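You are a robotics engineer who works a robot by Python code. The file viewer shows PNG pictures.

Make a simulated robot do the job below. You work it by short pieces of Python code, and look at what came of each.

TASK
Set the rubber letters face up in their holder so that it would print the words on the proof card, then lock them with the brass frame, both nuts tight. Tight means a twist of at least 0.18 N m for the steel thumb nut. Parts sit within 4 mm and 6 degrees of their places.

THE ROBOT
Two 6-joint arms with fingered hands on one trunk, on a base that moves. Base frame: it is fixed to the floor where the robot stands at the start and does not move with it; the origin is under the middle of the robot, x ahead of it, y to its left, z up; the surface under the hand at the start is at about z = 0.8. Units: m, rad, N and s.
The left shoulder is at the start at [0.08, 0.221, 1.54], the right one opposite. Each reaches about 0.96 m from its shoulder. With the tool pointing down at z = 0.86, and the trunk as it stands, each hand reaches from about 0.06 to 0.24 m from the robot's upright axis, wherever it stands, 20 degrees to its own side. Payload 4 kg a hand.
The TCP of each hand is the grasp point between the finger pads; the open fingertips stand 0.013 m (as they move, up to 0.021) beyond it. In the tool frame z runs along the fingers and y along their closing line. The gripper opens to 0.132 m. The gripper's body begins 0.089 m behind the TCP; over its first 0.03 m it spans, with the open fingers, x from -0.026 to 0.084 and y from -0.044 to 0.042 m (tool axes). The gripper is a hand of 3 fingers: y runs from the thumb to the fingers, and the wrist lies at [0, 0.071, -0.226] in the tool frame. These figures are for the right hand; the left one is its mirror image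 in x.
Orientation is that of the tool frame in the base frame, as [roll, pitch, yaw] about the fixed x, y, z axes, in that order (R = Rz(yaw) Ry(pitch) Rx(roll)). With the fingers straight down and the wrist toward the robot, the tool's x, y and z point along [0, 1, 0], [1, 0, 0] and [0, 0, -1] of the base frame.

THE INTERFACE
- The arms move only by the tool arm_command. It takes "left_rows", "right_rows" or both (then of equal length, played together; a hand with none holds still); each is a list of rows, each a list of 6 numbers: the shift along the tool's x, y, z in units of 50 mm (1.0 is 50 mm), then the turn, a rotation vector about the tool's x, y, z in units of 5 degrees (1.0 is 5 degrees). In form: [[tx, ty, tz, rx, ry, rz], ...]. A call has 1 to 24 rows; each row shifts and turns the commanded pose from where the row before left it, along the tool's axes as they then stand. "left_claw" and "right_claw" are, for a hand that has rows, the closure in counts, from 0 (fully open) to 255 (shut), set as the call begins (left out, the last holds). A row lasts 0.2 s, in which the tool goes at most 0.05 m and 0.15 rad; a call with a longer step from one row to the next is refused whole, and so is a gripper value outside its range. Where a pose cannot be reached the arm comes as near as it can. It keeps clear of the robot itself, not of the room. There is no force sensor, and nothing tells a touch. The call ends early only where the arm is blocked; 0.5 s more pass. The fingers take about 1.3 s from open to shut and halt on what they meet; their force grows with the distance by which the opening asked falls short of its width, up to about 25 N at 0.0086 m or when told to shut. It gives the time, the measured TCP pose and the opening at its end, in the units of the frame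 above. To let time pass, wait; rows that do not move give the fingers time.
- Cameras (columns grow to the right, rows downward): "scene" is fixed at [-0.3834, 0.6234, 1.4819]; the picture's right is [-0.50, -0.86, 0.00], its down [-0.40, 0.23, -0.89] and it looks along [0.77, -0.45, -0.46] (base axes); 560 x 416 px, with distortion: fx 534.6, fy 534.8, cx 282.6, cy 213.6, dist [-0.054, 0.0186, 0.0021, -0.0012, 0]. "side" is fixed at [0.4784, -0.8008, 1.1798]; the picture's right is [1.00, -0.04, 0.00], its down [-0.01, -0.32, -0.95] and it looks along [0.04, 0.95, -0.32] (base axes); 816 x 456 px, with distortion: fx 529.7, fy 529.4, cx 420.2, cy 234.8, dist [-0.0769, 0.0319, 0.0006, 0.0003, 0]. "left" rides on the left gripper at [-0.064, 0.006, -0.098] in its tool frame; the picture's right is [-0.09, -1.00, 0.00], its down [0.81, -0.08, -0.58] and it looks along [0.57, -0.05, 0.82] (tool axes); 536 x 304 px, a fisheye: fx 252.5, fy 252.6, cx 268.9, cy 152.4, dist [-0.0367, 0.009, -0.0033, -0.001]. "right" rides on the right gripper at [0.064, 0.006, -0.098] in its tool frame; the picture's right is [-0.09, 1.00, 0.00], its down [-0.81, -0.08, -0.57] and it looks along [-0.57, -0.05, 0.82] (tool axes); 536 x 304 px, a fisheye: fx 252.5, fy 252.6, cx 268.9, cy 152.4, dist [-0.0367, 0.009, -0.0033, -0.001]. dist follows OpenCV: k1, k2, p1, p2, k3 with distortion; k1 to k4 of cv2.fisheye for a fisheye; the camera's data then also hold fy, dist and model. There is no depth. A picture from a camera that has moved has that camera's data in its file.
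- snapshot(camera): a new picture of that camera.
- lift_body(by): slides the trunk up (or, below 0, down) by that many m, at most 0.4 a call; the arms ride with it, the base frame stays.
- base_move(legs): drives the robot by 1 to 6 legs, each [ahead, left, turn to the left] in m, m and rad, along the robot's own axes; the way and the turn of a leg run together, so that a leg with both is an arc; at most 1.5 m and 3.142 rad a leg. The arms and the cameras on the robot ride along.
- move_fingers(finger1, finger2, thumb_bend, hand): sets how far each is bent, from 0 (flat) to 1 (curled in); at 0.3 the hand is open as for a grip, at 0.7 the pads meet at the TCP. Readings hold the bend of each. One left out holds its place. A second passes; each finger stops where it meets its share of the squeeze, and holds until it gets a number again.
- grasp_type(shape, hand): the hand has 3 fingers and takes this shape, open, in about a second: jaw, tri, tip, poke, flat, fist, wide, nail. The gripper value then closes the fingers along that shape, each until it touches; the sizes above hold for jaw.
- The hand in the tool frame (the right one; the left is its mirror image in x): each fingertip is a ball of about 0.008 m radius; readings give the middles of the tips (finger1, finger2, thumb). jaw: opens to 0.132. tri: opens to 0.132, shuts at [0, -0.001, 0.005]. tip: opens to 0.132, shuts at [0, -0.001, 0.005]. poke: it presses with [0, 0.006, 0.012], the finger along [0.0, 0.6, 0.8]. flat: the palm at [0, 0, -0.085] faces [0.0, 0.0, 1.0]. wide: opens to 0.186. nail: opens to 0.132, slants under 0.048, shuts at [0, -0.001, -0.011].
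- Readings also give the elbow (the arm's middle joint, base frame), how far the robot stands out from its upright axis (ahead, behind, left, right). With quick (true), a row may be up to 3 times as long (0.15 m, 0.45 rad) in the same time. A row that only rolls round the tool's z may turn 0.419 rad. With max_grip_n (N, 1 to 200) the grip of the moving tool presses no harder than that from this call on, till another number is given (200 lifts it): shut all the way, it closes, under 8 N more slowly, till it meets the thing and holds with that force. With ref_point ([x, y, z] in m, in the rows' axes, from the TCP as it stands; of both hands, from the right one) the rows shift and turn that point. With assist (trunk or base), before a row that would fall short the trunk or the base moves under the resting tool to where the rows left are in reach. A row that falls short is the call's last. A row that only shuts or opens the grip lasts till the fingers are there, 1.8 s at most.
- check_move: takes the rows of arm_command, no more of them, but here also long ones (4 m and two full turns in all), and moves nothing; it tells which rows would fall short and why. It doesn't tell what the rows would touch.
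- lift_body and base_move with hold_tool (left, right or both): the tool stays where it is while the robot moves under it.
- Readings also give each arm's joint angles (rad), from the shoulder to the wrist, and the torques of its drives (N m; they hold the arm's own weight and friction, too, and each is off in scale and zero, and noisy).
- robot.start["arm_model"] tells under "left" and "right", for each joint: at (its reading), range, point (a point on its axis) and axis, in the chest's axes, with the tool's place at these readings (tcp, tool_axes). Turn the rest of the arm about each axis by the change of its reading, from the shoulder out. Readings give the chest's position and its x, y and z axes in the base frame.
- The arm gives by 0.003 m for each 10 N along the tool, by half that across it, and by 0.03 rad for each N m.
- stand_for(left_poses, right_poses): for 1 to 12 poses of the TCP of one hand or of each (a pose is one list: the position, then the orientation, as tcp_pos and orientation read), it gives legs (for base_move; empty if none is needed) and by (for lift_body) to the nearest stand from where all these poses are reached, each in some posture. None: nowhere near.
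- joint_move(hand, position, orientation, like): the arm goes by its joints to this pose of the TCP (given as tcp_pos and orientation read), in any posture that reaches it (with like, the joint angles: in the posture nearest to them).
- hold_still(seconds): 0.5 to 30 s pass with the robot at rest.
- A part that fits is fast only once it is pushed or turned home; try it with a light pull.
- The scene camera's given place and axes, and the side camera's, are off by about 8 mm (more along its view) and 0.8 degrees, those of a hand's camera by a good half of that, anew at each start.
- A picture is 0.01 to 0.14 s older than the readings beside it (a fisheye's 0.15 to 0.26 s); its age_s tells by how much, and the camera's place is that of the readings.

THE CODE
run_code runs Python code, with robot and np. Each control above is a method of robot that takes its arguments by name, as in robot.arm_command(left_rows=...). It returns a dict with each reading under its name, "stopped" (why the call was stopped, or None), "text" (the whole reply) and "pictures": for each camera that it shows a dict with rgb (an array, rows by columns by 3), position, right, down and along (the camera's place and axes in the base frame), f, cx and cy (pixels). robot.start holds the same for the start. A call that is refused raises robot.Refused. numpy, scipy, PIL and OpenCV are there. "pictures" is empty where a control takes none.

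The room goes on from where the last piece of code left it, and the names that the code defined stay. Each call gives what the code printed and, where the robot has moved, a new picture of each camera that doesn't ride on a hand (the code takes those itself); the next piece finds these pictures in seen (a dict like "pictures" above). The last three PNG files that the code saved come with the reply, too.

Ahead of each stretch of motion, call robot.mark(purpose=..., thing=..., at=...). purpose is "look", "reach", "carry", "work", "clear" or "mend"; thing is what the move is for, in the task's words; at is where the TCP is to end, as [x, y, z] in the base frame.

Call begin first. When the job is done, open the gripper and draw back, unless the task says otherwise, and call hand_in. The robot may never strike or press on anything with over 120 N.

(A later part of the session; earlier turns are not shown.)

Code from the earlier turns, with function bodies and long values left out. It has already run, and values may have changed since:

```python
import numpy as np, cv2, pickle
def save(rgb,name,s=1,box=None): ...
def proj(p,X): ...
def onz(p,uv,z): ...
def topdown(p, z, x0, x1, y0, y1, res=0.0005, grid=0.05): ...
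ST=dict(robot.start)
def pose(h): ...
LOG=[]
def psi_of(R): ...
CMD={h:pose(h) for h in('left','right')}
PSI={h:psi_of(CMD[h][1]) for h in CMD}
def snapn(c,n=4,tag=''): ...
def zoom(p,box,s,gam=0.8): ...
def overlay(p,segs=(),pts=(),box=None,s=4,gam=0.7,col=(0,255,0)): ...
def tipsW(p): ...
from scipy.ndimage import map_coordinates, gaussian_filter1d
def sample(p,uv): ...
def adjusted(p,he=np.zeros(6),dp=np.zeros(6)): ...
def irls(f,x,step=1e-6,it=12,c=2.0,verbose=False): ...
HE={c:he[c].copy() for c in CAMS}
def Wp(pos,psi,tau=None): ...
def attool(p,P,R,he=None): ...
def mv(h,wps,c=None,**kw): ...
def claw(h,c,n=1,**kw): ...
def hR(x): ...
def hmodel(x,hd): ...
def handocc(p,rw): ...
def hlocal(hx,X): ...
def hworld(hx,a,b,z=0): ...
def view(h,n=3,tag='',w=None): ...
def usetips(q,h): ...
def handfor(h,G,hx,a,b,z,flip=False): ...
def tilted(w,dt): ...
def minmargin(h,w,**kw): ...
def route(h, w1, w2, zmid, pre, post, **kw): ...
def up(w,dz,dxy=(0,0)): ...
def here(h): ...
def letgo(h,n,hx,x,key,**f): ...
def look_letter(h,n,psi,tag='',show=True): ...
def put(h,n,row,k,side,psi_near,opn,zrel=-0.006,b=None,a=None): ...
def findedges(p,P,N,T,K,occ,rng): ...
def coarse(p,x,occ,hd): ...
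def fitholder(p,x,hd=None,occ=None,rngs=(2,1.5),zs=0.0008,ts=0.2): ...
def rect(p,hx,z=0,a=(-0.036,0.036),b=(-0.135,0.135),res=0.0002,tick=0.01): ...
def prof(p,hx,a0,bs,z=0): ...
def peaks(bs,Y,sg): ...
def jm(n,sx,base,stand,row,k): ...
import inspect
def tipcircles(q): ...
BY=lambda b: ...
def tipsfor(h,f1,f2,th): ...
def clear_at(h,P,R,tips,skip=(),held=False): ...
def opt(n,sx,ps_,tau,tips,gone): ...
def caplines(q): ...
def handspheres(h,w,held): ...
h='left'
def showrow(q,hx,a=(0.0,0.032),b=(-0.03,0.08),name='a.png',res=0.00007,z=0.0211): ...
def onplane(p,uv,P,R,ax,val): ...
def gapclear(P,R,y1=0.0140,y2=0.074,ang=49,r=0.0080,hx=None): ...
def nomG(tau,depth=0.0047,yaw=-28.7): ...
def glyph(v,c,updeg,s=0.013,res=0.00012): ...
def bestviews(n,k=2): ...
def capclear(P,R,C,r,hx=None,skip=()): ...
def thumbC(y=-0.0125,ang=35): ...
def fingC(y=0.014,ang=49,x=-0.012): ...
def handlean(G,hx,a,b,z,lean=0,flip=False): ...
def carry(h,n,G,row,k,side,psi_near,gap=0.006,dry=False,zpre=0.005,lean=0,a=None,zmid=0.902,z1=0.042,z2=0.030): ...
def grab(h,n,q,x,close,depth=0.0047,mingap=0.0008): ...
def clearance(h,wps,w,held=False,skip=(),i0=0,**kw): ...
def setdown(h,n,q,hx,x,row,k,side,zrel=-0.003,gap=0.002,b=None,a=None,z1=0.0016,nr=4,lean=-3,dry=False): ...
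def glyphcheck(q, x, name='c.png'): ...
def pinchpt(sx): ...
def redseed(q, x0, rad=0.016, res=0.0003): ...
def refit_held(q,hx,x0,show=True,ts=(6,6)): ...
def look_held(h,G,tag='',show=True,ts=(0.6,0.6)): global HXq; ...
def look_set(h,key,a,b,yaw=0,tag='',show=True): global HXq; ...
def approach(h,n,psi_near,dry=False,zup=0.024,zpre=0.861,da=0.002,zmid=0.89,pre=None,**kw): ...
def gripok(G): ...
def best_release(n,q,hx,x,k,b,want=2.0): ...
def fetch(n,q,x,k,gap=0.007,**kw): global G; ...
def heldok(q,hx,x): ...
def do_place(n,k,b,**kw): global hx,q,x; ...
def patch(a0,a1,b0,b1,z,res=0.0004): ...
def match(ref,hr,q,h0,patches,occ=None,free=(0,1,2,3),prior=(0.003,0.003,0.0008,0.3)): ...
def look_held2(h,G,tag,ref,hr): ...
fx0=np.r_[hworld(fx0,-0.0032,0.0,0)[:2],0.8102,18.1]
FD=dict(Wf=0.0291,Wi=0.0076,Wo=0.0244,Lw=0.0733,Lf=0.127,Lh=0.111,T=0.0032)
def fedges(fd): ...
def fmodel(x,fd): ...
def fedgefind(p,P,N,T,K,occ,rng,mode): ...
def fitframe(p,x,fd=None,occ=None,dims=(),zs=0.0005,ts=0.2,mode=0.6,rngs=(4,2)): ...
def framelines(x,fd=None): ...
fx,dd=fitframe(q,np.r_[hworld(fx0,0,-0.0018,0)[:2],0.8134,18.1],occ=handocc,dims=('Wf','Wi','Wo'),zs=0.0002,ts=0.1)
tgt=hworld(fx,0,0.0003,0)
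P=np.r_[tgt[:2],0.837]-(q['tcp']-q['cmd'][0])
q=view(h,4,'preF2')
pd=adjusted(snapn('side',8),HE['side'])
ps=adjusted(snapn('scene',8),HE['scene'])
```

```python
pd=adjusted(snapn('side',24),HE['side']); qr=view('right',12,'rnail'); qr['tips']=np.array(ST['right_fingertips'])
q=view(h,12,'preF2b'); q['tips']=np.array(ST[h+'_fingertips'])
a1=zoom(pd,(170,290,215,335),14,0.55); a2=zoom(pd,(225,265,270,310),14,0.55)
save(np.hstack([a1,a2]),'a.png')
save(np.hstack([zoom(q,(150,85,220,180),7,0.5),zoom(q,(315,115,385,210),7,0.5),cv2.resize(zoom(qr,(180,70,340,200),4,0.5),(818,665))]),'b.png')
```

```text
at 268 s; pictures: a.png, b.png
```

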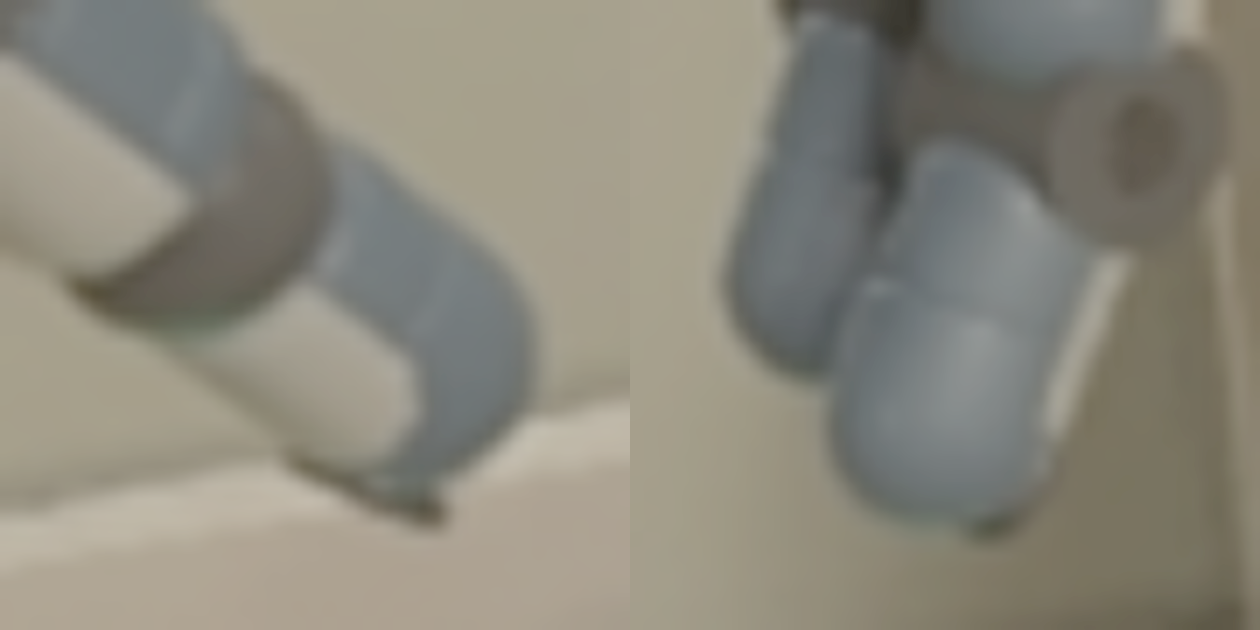

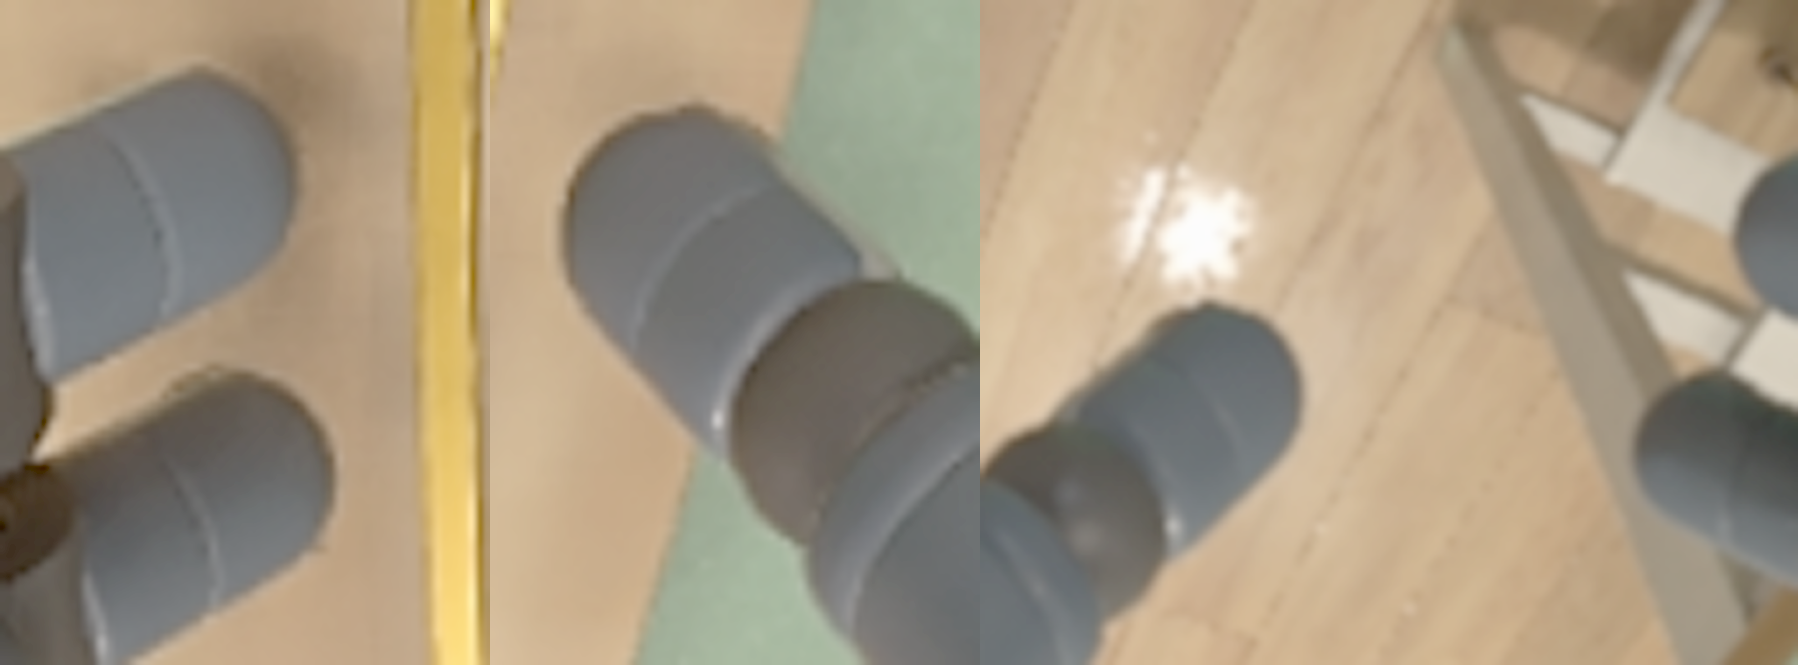

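```python
fx,_=fitframe(q,fx,occ=handocc,zs=0.0005,ts=0.1,rngs=(3,2))
print((hlocal(fx,q['tcp'])*1000).round(1))
tgt=hworld(fx,0,0.0003,0)-q['R']@np.array([0,-0.0002,0]); P=np.r_[tgt[:2],0.822]-(q['tcp']-q['cmd'][0])
robot.mark(purpose='reach',thing='brass frame (middle bar)',at=P.round(4).tolist())
mv(h,[Wp(P,fx[3]-180,0)],n=5,settle=3,c=220)
print(ST['left_fingertips'],ST['left_bend'])
q=view(h,6,'preF3'); q['tips']=np.array(ST[h+'_fingertips'])
fx,_=fitframe(q,fx,occ=handocc,zs=0.0005,ts=0.1,rngs=(3,2))
print([(hlocal(fx,t)*1000).round(1) for t in tipsW(q)])
save(overlay(q,tipcircles(q)+framelines(fx),[],(130,20,410,260),4.2,0.7),'a.png')
pd=adjusted(snapn('side',8),HE['side']); ps=adjusted(snapn('scene',8),HE['scene'])
save(np.hstack([zoom(pd,(430,165,510,245),9,0.7),zoom(ps,(105,220,185,300),9,0.7)]),'b.png')
```

```text
frame [ 0.6398  0.364   0.8134 17.9717 -0.0595 -0.0063] {} {np.str_('in'): 66, np.str_('wo'): 67, np.str_('out'): 93, np.str_('end'): 12, np.str_('oend'): 12} rms 0.19
[ 0.2  0.3 23.9]
left t 271.1 at [0.6388 0.3647 0.8236] err mm [ 1.7 -1.2  1. ] deg [-0.03  0.09  0.06] w 0.0167 cz 1.5763
[[-0.0118, 0.0179, -0.0109], [0.012, 0.017, -0.0114], [0.0001, -0.018, -0.0107]] [0.7, 0.7, 0.5]
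frame [ 0.6394  0.3645  0.8141 17.9365 -0.1119 -0.0072] {} {np.str_('in'): 65, np.str_('wo'): 40, np.str_('out'): 68, np.str_('end'): 12, np.str_('oend'): 11} rms 0.18
[array([-18.1,  11.8,  19.6]), array([-17.2, -12. ,  20.1]), array([17.8, -0.1, 19.4])]
at 271 s; pictures: scene, side, a.png, b.png
```

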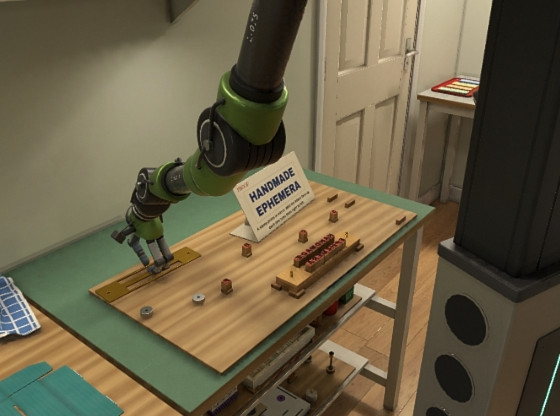

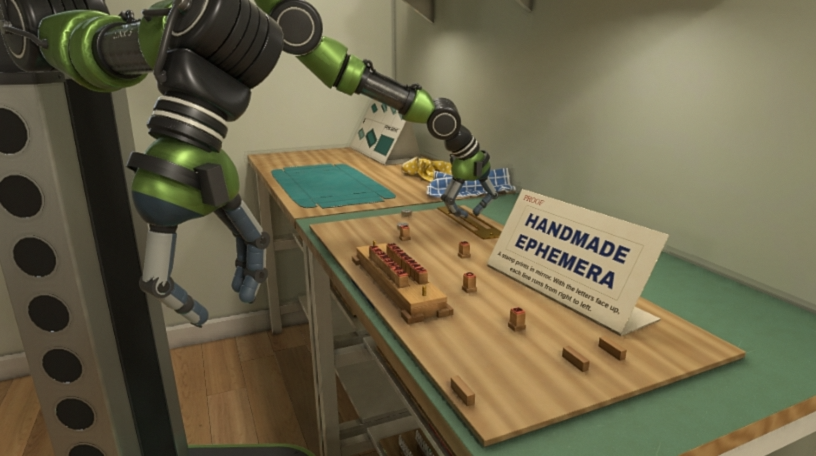

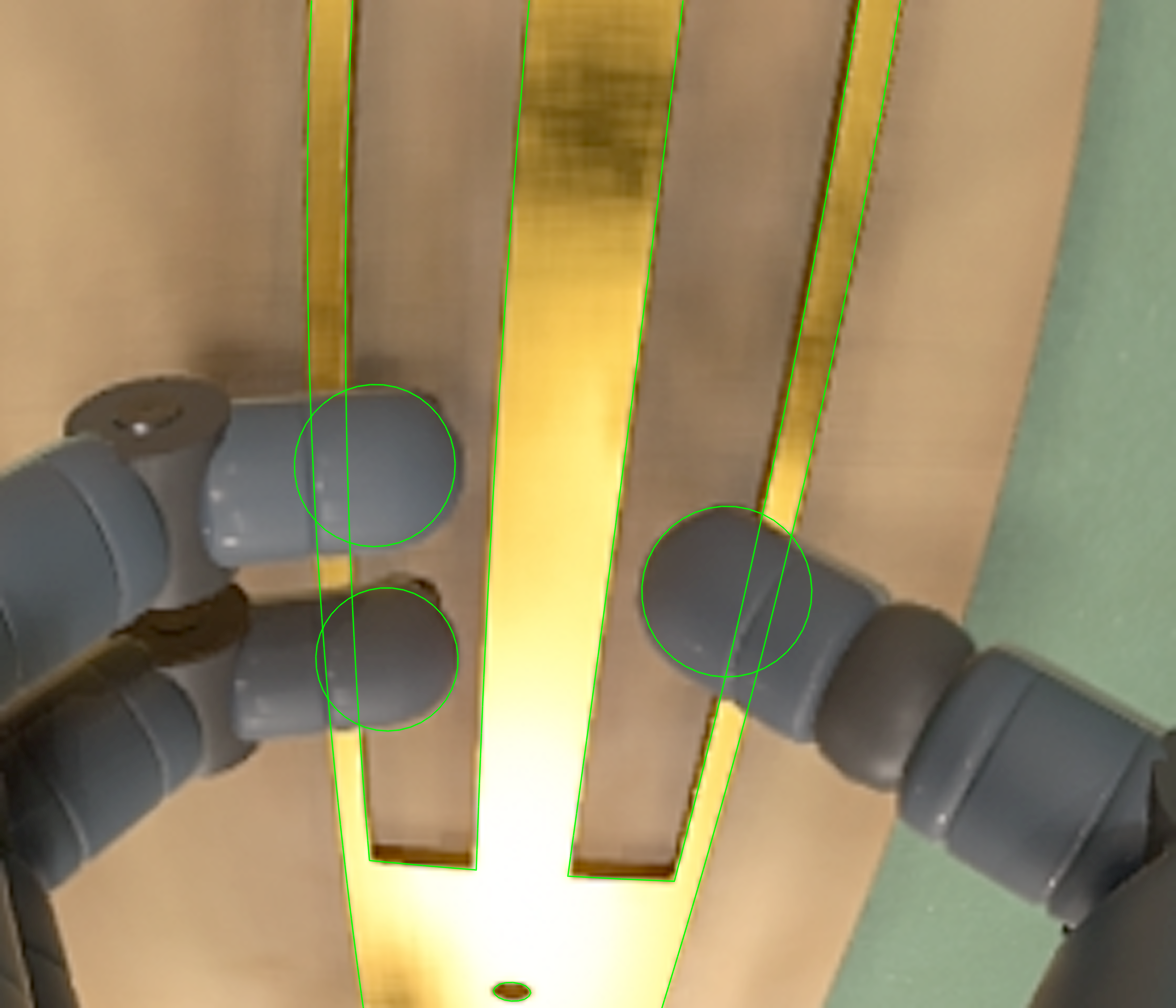

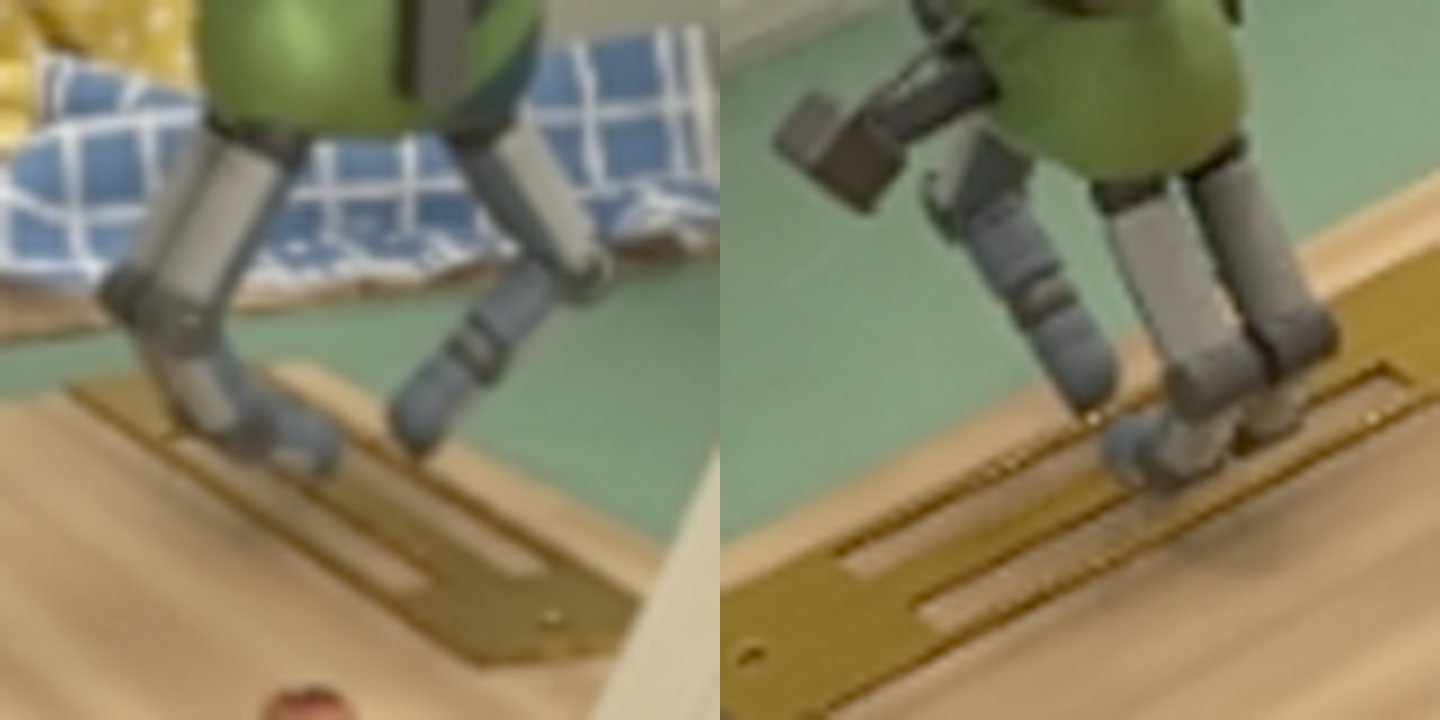

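```python
f=lambda u,v:(u/4.2+130-.38,v/4.2+20-.38)
for nm,u,v,xs in(('f1 joint',150,414,(-0.0195,-0.021)),('f2 joint',178,622,(0.0045,0.003)),('f2 nail corner',436,590,(0.006,0.007,0.008)),('f1 nail corner',438,402,(-0.018,-0.017,-0.016)),('thumb joint',893,697,(0,))):
    print(nm,[(onplane(q,f(u,v),q['tcp'],q['R'],0,xx)*1000).round(1) for xx in xs])
save(np.hstack([zoom(q,(190,105,260,200),8,0.5),zoom(q,(275,125,345,220),8,0.5)]),'a.png')
print(ST['left_joint torques'])
```

```text
f1 joint [array([-19.5,  37.7, -17.3]), array([-21. ,  36.5, -20.1])]
f2 joint [array([  4.5,  38. , -17.2]), array([  3. ,  37.2, -19. ])]
f2 nail corner [array([ 6. , 12.2, -6.3]), array([ 7. , 12.3, -5. ]), array([ 8. , 12.4, -3.7])]
f1 nail corner [array([-18. ,  12.1,  -9. ]), array([-17. ,  12.3,  -7. ]), array([-16. ,  12.5,  -5.1])]
thumb joint [array([  0. , -32.6, -25.9])]
[1.38, 15.84, -0.45, 7.73, -0.15, 0.25, -0.5]
at 271 s; pictures: a.png
```

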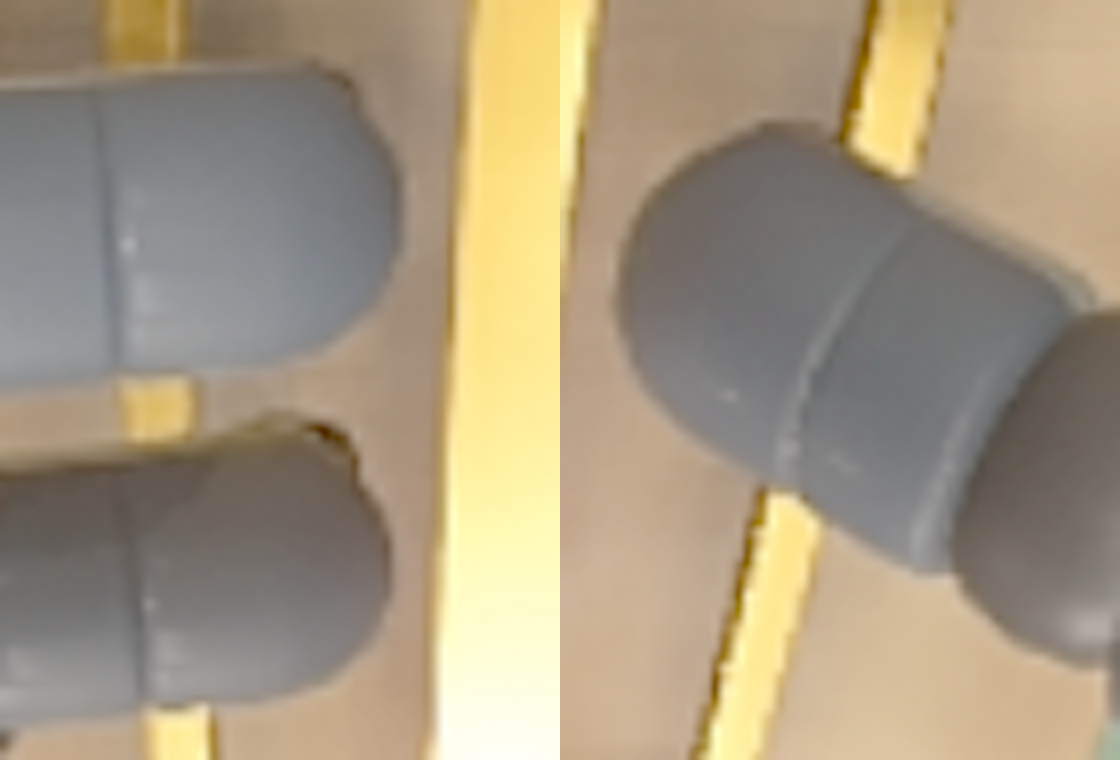

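```python
P=CMD[h][0]+[0,0,-0.0170]
robot.mark(purpose='reach',thing='brass frame (middle bar)',at=P.round(4).tolist())
mv(h,[Wp(P+[0,0,0.008],PSI[h],0),Wp(P,PSI[h],0)],n=6,settle=3,c=231)
print(ST['left_fingertips'],ST['left_bend'],ST['left_joint torques'])
def viewraw(h,n,tag):
    p=snapn(h,n,tag); P,R=pose(h); q=attool(p,P,R); q['cmd']=(CMD[h][0].copy(),PSI[h]); q['cmdR']=CMD[h][1].copy(); q['tips']=np.array(ST[h+'_fingertips']); p['view']=q; return q
q=viewraw(h,6,'atF')
fx,_=fitframe(q,fx,occ=handocc,zs=0.001,ts=0.1,rngs=(3,2))
print([(hlocal(fx,t)*1000).round(1) for t in tipsW(q)])
save(overlay(q,tipcircles(q)+framelines(fx),[],(160,40,380,220),5.5,0.7),'a.png')
```

```text
left t 273.5 at [0.6389 0.365  0.8089] err mm [ 1.8 -0.9  3.3] deg [-0.03  0.09  0.06] w 0.0123 cz 1.5777
[[-0.012, 0.0137, -0.011], [0.0119, 0.0142, -0.0113], [-0.0001, -0.0141, -0.012]] [0.72, 0.72, 0.53] [0.61, 11.82, 0.07, 4.8, 0.13, 0.27, -0.41]
frame [ 0.6377  0.3649  0.8138 17.984  -0.1183  0.0015] {} {np.str_('in'): 49, np.str_('wo'): 43, np.str_('out'): 67, np.str_('end'): 12, np.str_('oend'): 13} rms 0.15
[array([-12.6,  11.7,   6.2]), array([-13. , -12.2,   6.4]), array([15.3, -0.2,  7.1])]
at 274 s; pictures: scene, side, a.png
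```

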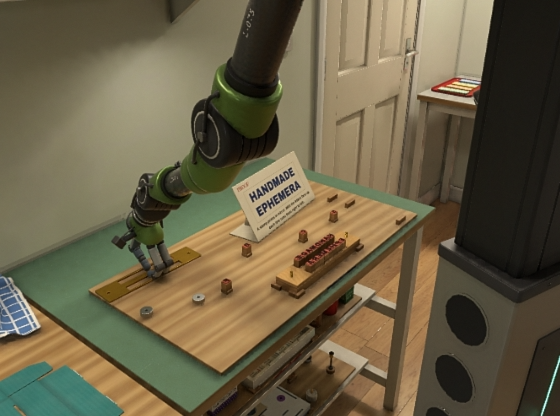

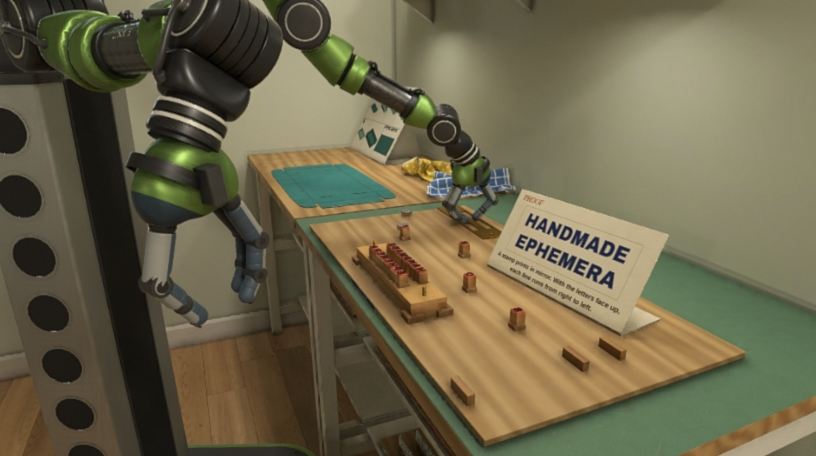

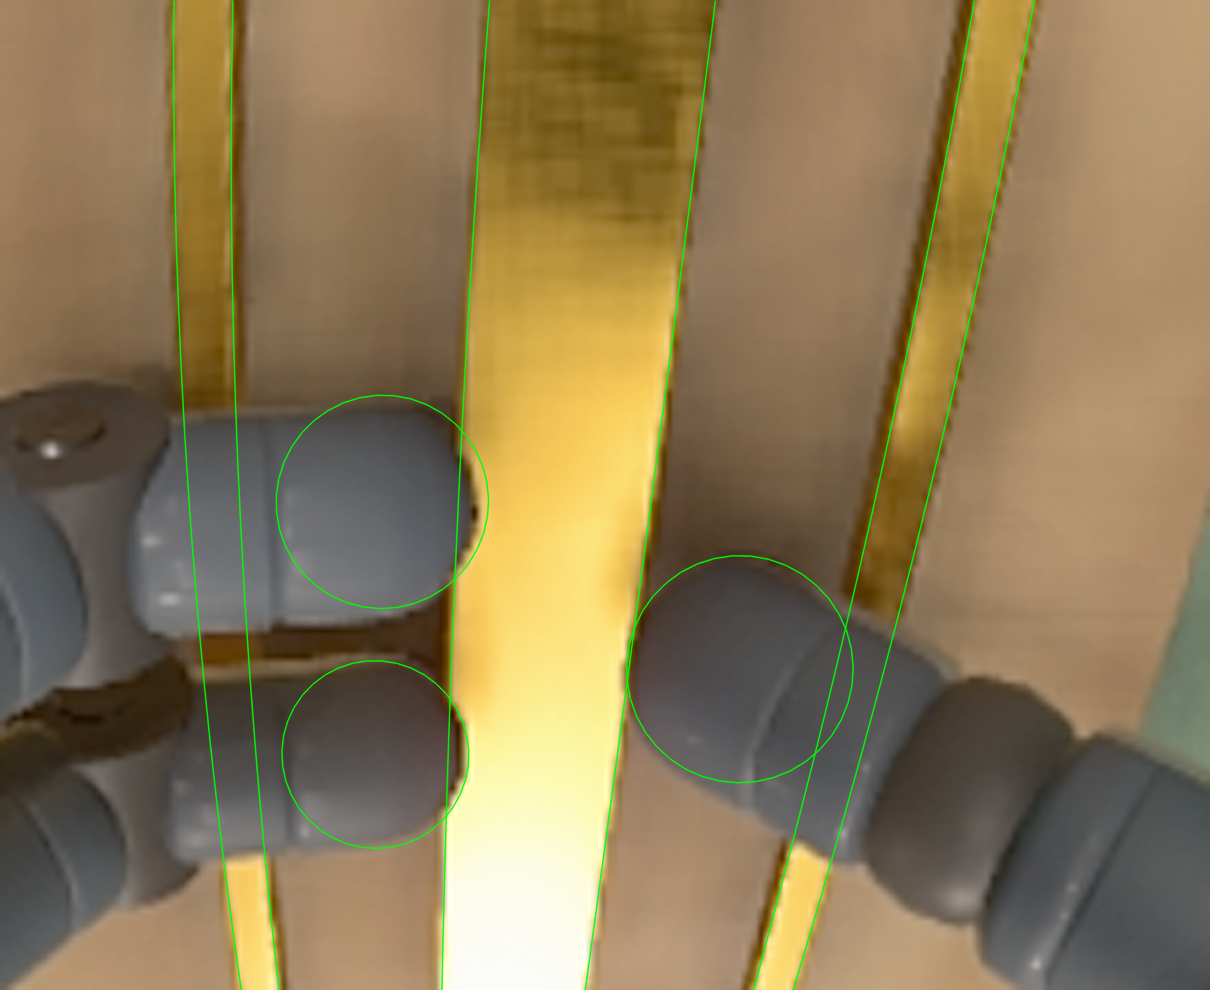

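```python
robot.mark(purpose='work',thing='brass frame (grip the middle bar)',at=CMD[h][0].round(4).tolist())
claw(h,255,n=3,max_grip_n=22)
print(ST['left_joint torques'],pose(h)[0]-CMD[h][0])
q=viewraw(h,6,'gripF')
fx,_=fitframe(q,fx,occ=handocc,zs=0.001,ts=1.0,rngs=(4,2))
print([(hlocal(fx,t)*1000).round(1) for t in tipsW(q)])
save(overlay(q,tipcircles(q)+framelines(fx),[],(160,40,380,220),5.5,0.7),'a.png')
```

```text
claw 255 t 274.5 w 0.01 [[-0.012, 0.0137, -0.011], [0.0123, 0.0136, -0.012], [0.0005, -0.0099, -0.0146]] [0.72, 0.72, 0.56] None
[-0.06, 12.03, -0.66, 4.94, -0.13, 0.32, -0.21] [ 0.00166306 -0.00137612  0.00279779]
frame [ 0.6376  0.3648  0.8137 18.0293 -0.1457 -0.0272] {} {np.str_('in'): 48, np.str_('wo'): 42, np.str_('out'): 66, np.str_('end'): 12, np.str_('oend'): 13} rms 0.16
[array([-12.6,  11.3,   5.7]), array([-12.5, -13. ,   6.7]), array([11. , -1.2,  9.3])]
at 275 s; pictures: scene, side, a.png
```

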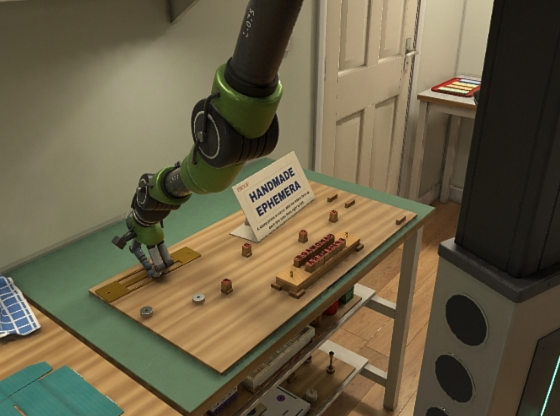

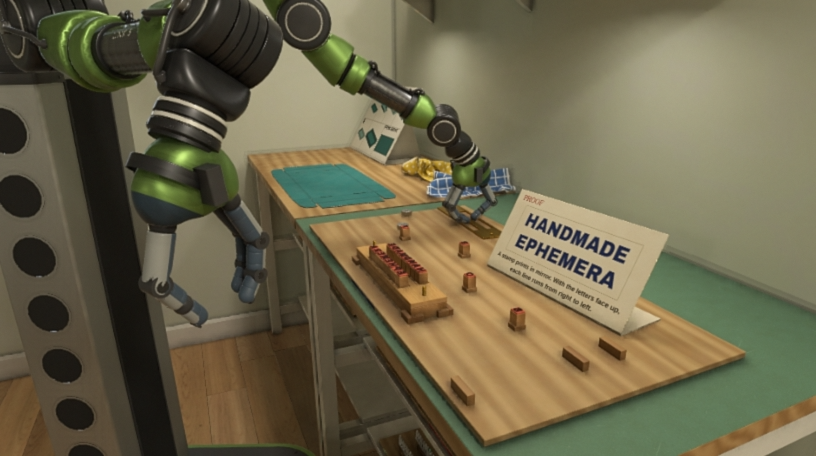

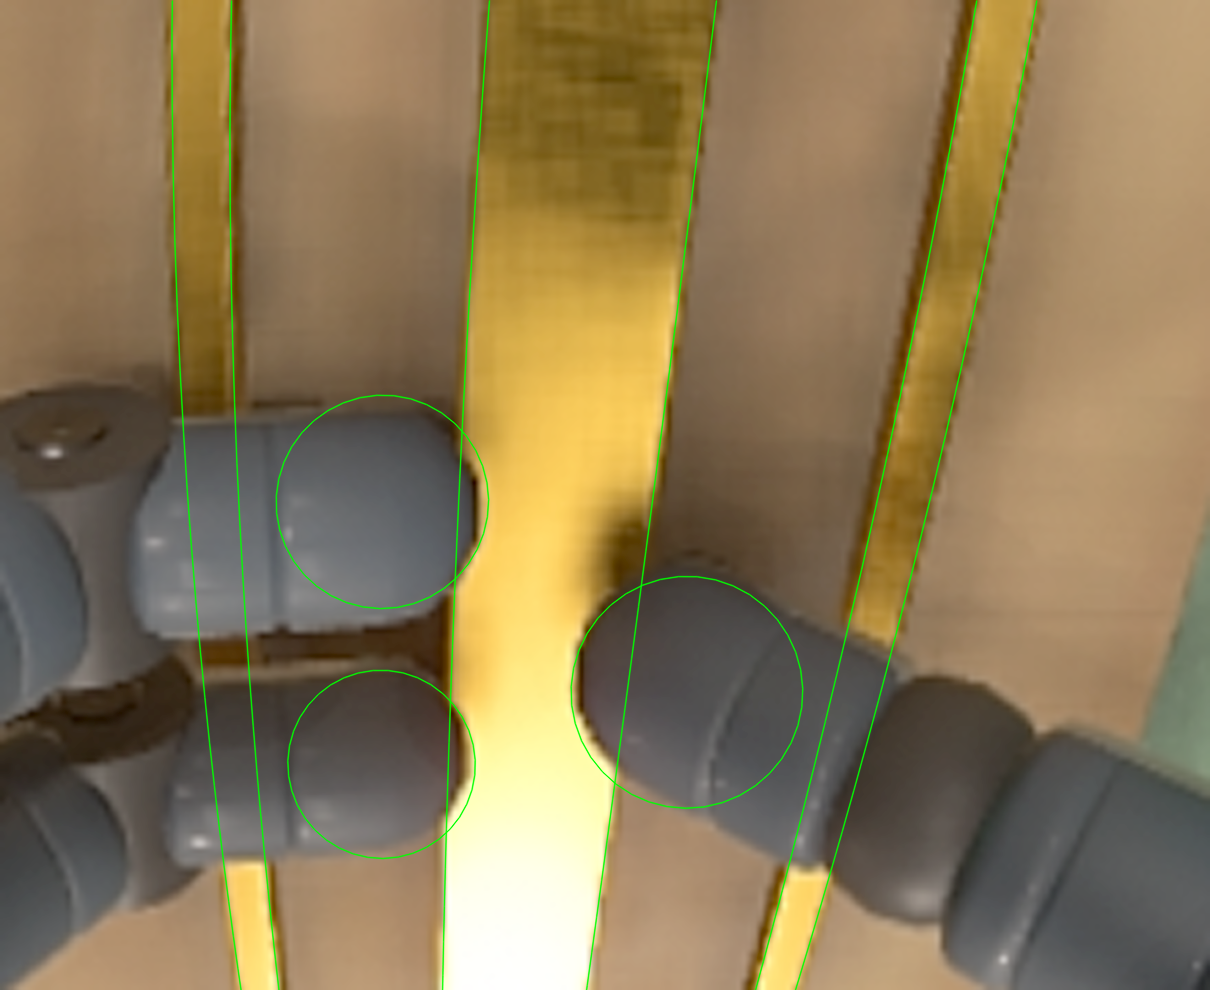

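```python
G0=(q['R'].T@(fx[:3]-q['tcp']),q['R'].T@hR(fx)); print((G0[0]*1000).round(1))
P=CMD[h][0]+[0,0,0.010]
robot.mark(purpose='carry',thing='brass frame (lift)',at=P.round(4).tolist())
mv(h,[Wp(P,PSI[h],0)],n=3,settle=3)
print(ST['left_fingertips'],ST['left_bend'],ST['left_joint torques'])
q=viewraw(h,6,'liftF')
save(zoom(q,(130,0,410,304),3.6,0.7),'a.png')
fxa,_=fitframe(q,np.r_[fx[:2],fx[2]+0.003,fx[3],0,0],occ=handocc,zs=0.005,ts=3.0,rngs=(6,3,2))
print([(hlocal(fxa,t)*1000).round(1) for t in tipsW(q)],(q['R'].T@(fxa[:3]-q['tcp'])*1000).round(1))
pd=adjusted(snapn('side',6),HE['side']); ps=adjusted(snapn('scene',6),HE['scene'])
save(np.hstack([zoom(pd,(425,175,515,255),8,0.7),zoom(ps,(85,230,205,310),8,0.7)]),'b.png')
```

```text
[-0.7  1.1 -5.3]
left t 276.3 at [0.6381 0.3652 0.8154] err mm [ 1.  -0.7 -0.2] deg [-0.03  0.09  0.06] w 0.0 cz 1.5778
[[-0.0118, 0.0041, -0.0132], [0.0121, 0.0035, -0.013], [-0.0001, -0.0013, -0.0155]] [0.77, 0.77, 0.63] [1.42, 16.78, 0.59, 7.64, -0.34, 0.43, -0.44]
frame [ 0.6383  0.3653  0.8138 17.9691 -0.1088 -0.0431] {} {np.str_('in'): 37, np.str_('wo'): 35, np.str_('out'): 57, np.str_('end'): 12, np.str_('oend'): 13} rms 0.11
[array([-4.3, 11.7, 14.8]), array([ -3.6, -12.2,  14.5]), array([ 1.2,  0. , 17.1])] [-0.  -0.2  1.6]
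at 276 s; pictures: scene, side, a.png, b.png
```

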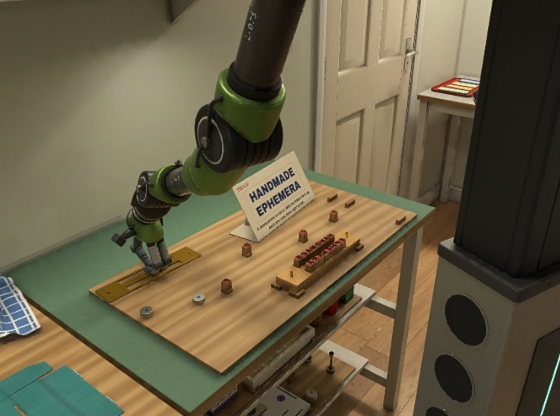

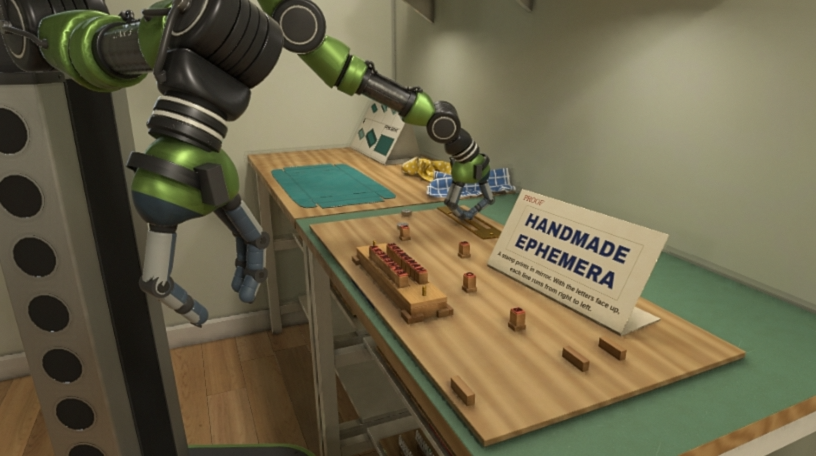

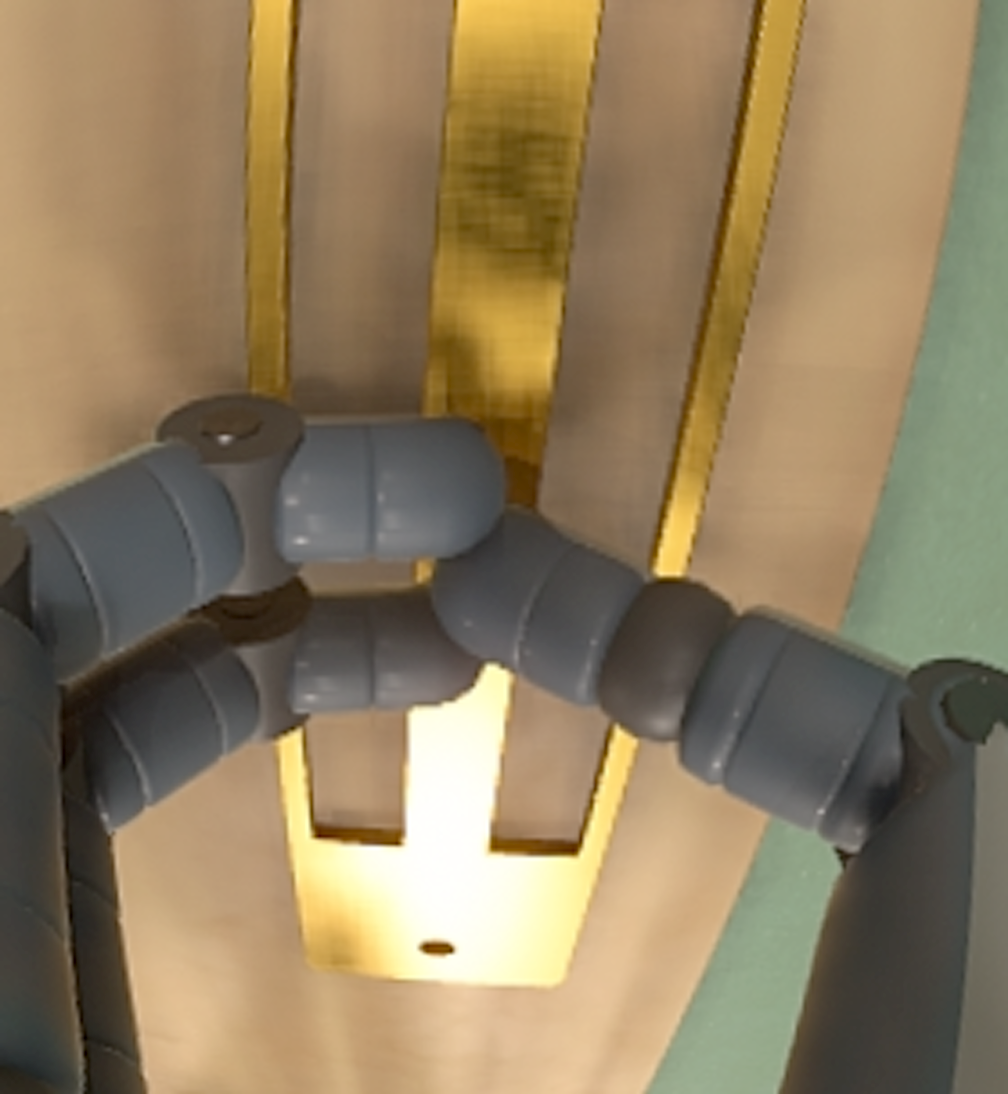

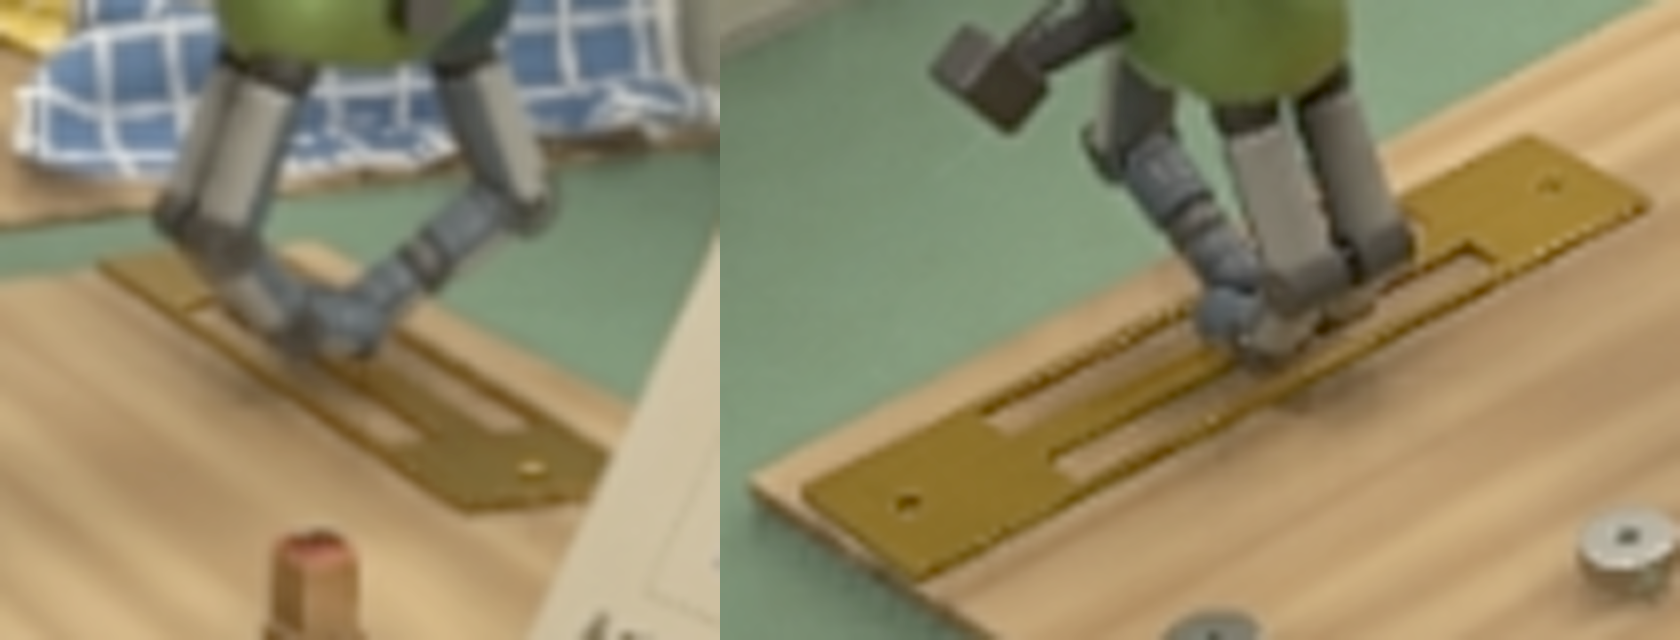

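```python
fx=fxa.copy(); fx[4:]=0
lk=[p for p in LOG if p['tag']=='look'][-1]['view']
ps=adjusted(snapn('scene',8),HE['scene'])
pa=[p for p in LOG if p['tag']=='preP'][-1]['view']; pe=[p for p in LOG if p['tag']=='preE3'][-1]['view']
ims=[topdown(v,0.8002,0.40,0.78,0.36,0.68,0.0006) for v in(lk,pa,ps)]
save(np.hstack(ims),'a.png')
```

```text
at 276 s; pictures: a.png
```

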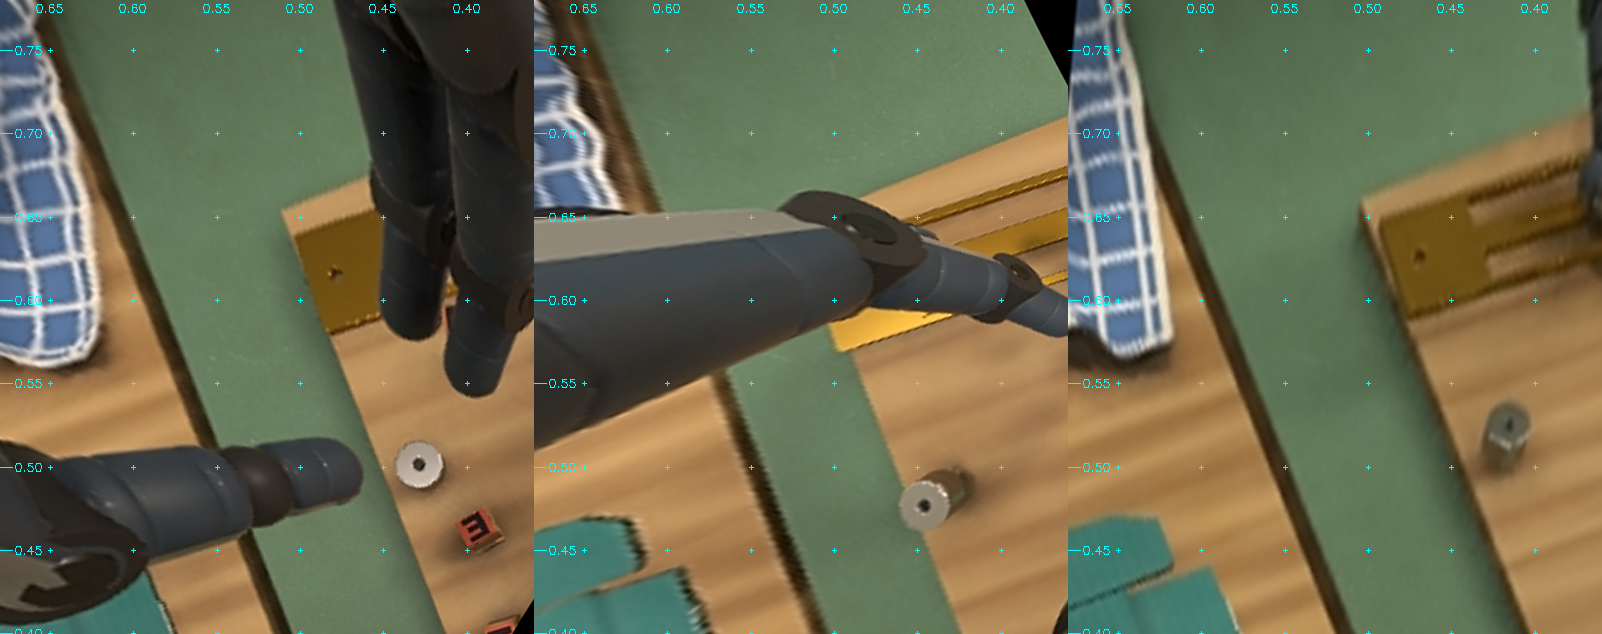

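```python
FB=np.r_[fx[:2],0.8104,fx[3],0,0]
def boardedge(v,a0,a1):
    out=[]
    for a in np.arange(a0,a1,0.008):
        bs=np.arange(0.105,0.145,0.0002); X=np.array([hworld(FB,a,b,0) for b in bs]); uv=proj(v,X)
        if uv[:,0].min()<3 or uv[:,0].max()>532 or uv[:,1].min()<2 or uv[:,1].max()>301: continue
        I=sample(v,uv); s=(I[:,0]-I[:,1])/(I.sum(1)+1)
        if s[:20].mean()>0.05 and s[-20:].mean()<-0.03 and I[:20,2].mean()>70:
            k=np.argmin(gaussian_filter1d(s,3,order=1)); out.append((a,bs[k]))
    return np.array(out)
for t in('look','preP','atP','preM2','atM2','preE3','atE3','preA2','preH2'):
    v=[p for p in LOG if p['tag']==t][-1]['view']; E=boardedge(v,-0.28,0.05)
    if len(E)>3: c=np.polyfit(E[:,0],E[:,1],1); print(t,len(E),'a range',E[[0,-1],0].round(3),'b at a=-0.05: %.4f'%np.polyval(c,-0.05),'slope deg %.2f'%np.degrees(c[0]),'sd %.4f'%np.std(E[:,1]-np.polyval(c,E[:,0])))
pd=adjusted(snapn('side',12),HE['side'])
save(np.hstack([overlay(pd,[],[np.r_[onz(pd,np.array([486.,433.]),0.8104)]],(455,405,520,456),9,0.7)]),'a.png')
```

```text
look 21 a range [-0.24   0.048] b at a=-0.05: 0.1260 slope deg 3.41 sd 0.0002
preP 25 a range [-0.24  -0.024] b at a=-0.05: 0.1267 slope deg 3.89 sd 0.0013
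atP 22 a range [-0.224 -0.032] b at a=-0.05: 0.1250 slope deg 3.53 sd 0.0026
preM2 14 a range [-0.152  0.048] b at a=-0.05: 0.1235 slope deg 3.36 sd 0.0001
atM2 12 a range [-0.152 -0.032] b at a=-0.05: 0.1230 slope deg 3.45 sd 0.0001
preE3 21 a range [-0.28  -0.032] b at a=-0.05: 0.1242 slope deg 3.48 sd 0.0001
atE3 17 a range [-0.28  -0.032] b at a=-0.05: 0.1251 slope deg 3.87 sd 0.0015
preA2 20 a range [-0.28  -0.032] b at a=-0.05: 0.1254 slope deg 3.65 sd 0.0031
preH2 4 a range [-0.216 -0.192] b at a=-0.05: 0.1250 slope deg 3.87 sd 0.0001
at 276 s; pictures: a.png
```

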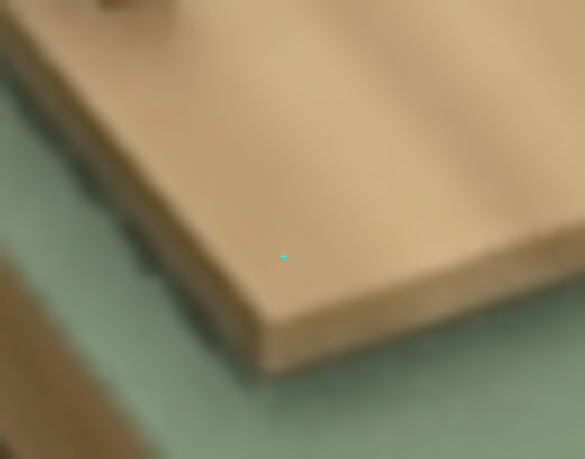

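```python
f9=lambda u,v:np.array([u/9+455-.44,v/9+405-.44])
c0=onz(pd,f9(266,322),0.8104); zs=np.arange(0.795,0.81,0.0001); print('board height',0.8104-zs[np.argmin([abs(proj(pd,np.r_[c0[:2],z])[1]-f9(267,375)[1]) for z in zs])])
print((hlocal(fx,q['tcp'])*1000).round(1))
P=CMD[h][0]+hworld(fx,0.0002,0.0003,0)-q['tcp']; P[2]=CMD[h][0][2]-0.0090
robot.mark(purpose='mend',thing='brass frame (pinch the middle bar to slide it)',at=P.round(4).tolist())
mv(h,[Wp(P+[0,0,0.006],PSI[h],-1.5),Wp(P,PSI[h],-2)],n=4,settle=1,c=231)
print(ST['left_fingertips'],ST['left_joint torques'])
claw(h,255,n=3,max_grip_n=7)
print(ST['left_joint torques'],pose(h)[0]-CMD[h][0])
q=viewraw(h,6,'gripF2')
fx,_=fitframe(q,fx,occ=handocc,zs=0.001,ts=1.0,rngs=(4,2))
print([(hlocal(fx,t)*1000).round(1) for t in tipsW(q)])
save(overlay(q,tipcircles(q)+framelines(fx),[],(160,40,380,220),5.5,0.7),'a.png')
```

```text
board height 0.00740000000000085
[-0.2 -0.   1.6]
left t 278.0 at [0.6406 0.3642 0.8098] err mm [ 3.2 -2.1  3.2] deg [-0.19  0.02 -0.05] w 0.0129 cz 1.5784
[[-0.0124, 0.014, -0.0117], [0.0118, 0.015, -0.011], [-0.0001, -0.0148, -0.0124]] [1.64, 12.18, 0.83, 5.18, 0.06, 0.21, -0.38]
claw 255 t 279.1 w 0.0096 [[-0.0124, 0.014, -0.0117], [0.0118, 0.0135, -0.0121], [0.0006, -0.0096, -0.0145]] [0.72, 0.72, 0.56] None
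[1.59, 13.11, 0.1, 5.58, 0.0, 0.18, -0.42] [ 0.00300421 -0.00219562  0.00319779]
frame [ 0.6397  0.3643  0.8143 18.0158 -0.1481 -0.0795] {} {np.str_('in'): 46, np.str_('wo'): 41, np.str_('out'): 66, np.str_('end'): 12, np.str_('oend'): 13} rms 0.13
[array([-13.7,  12. ,   6.7]), array([-13.2, -12.2,   7.2]), array([ 9.8, -1. , 10.3])]
at 279 s; pictures: scene, side, a.png
```

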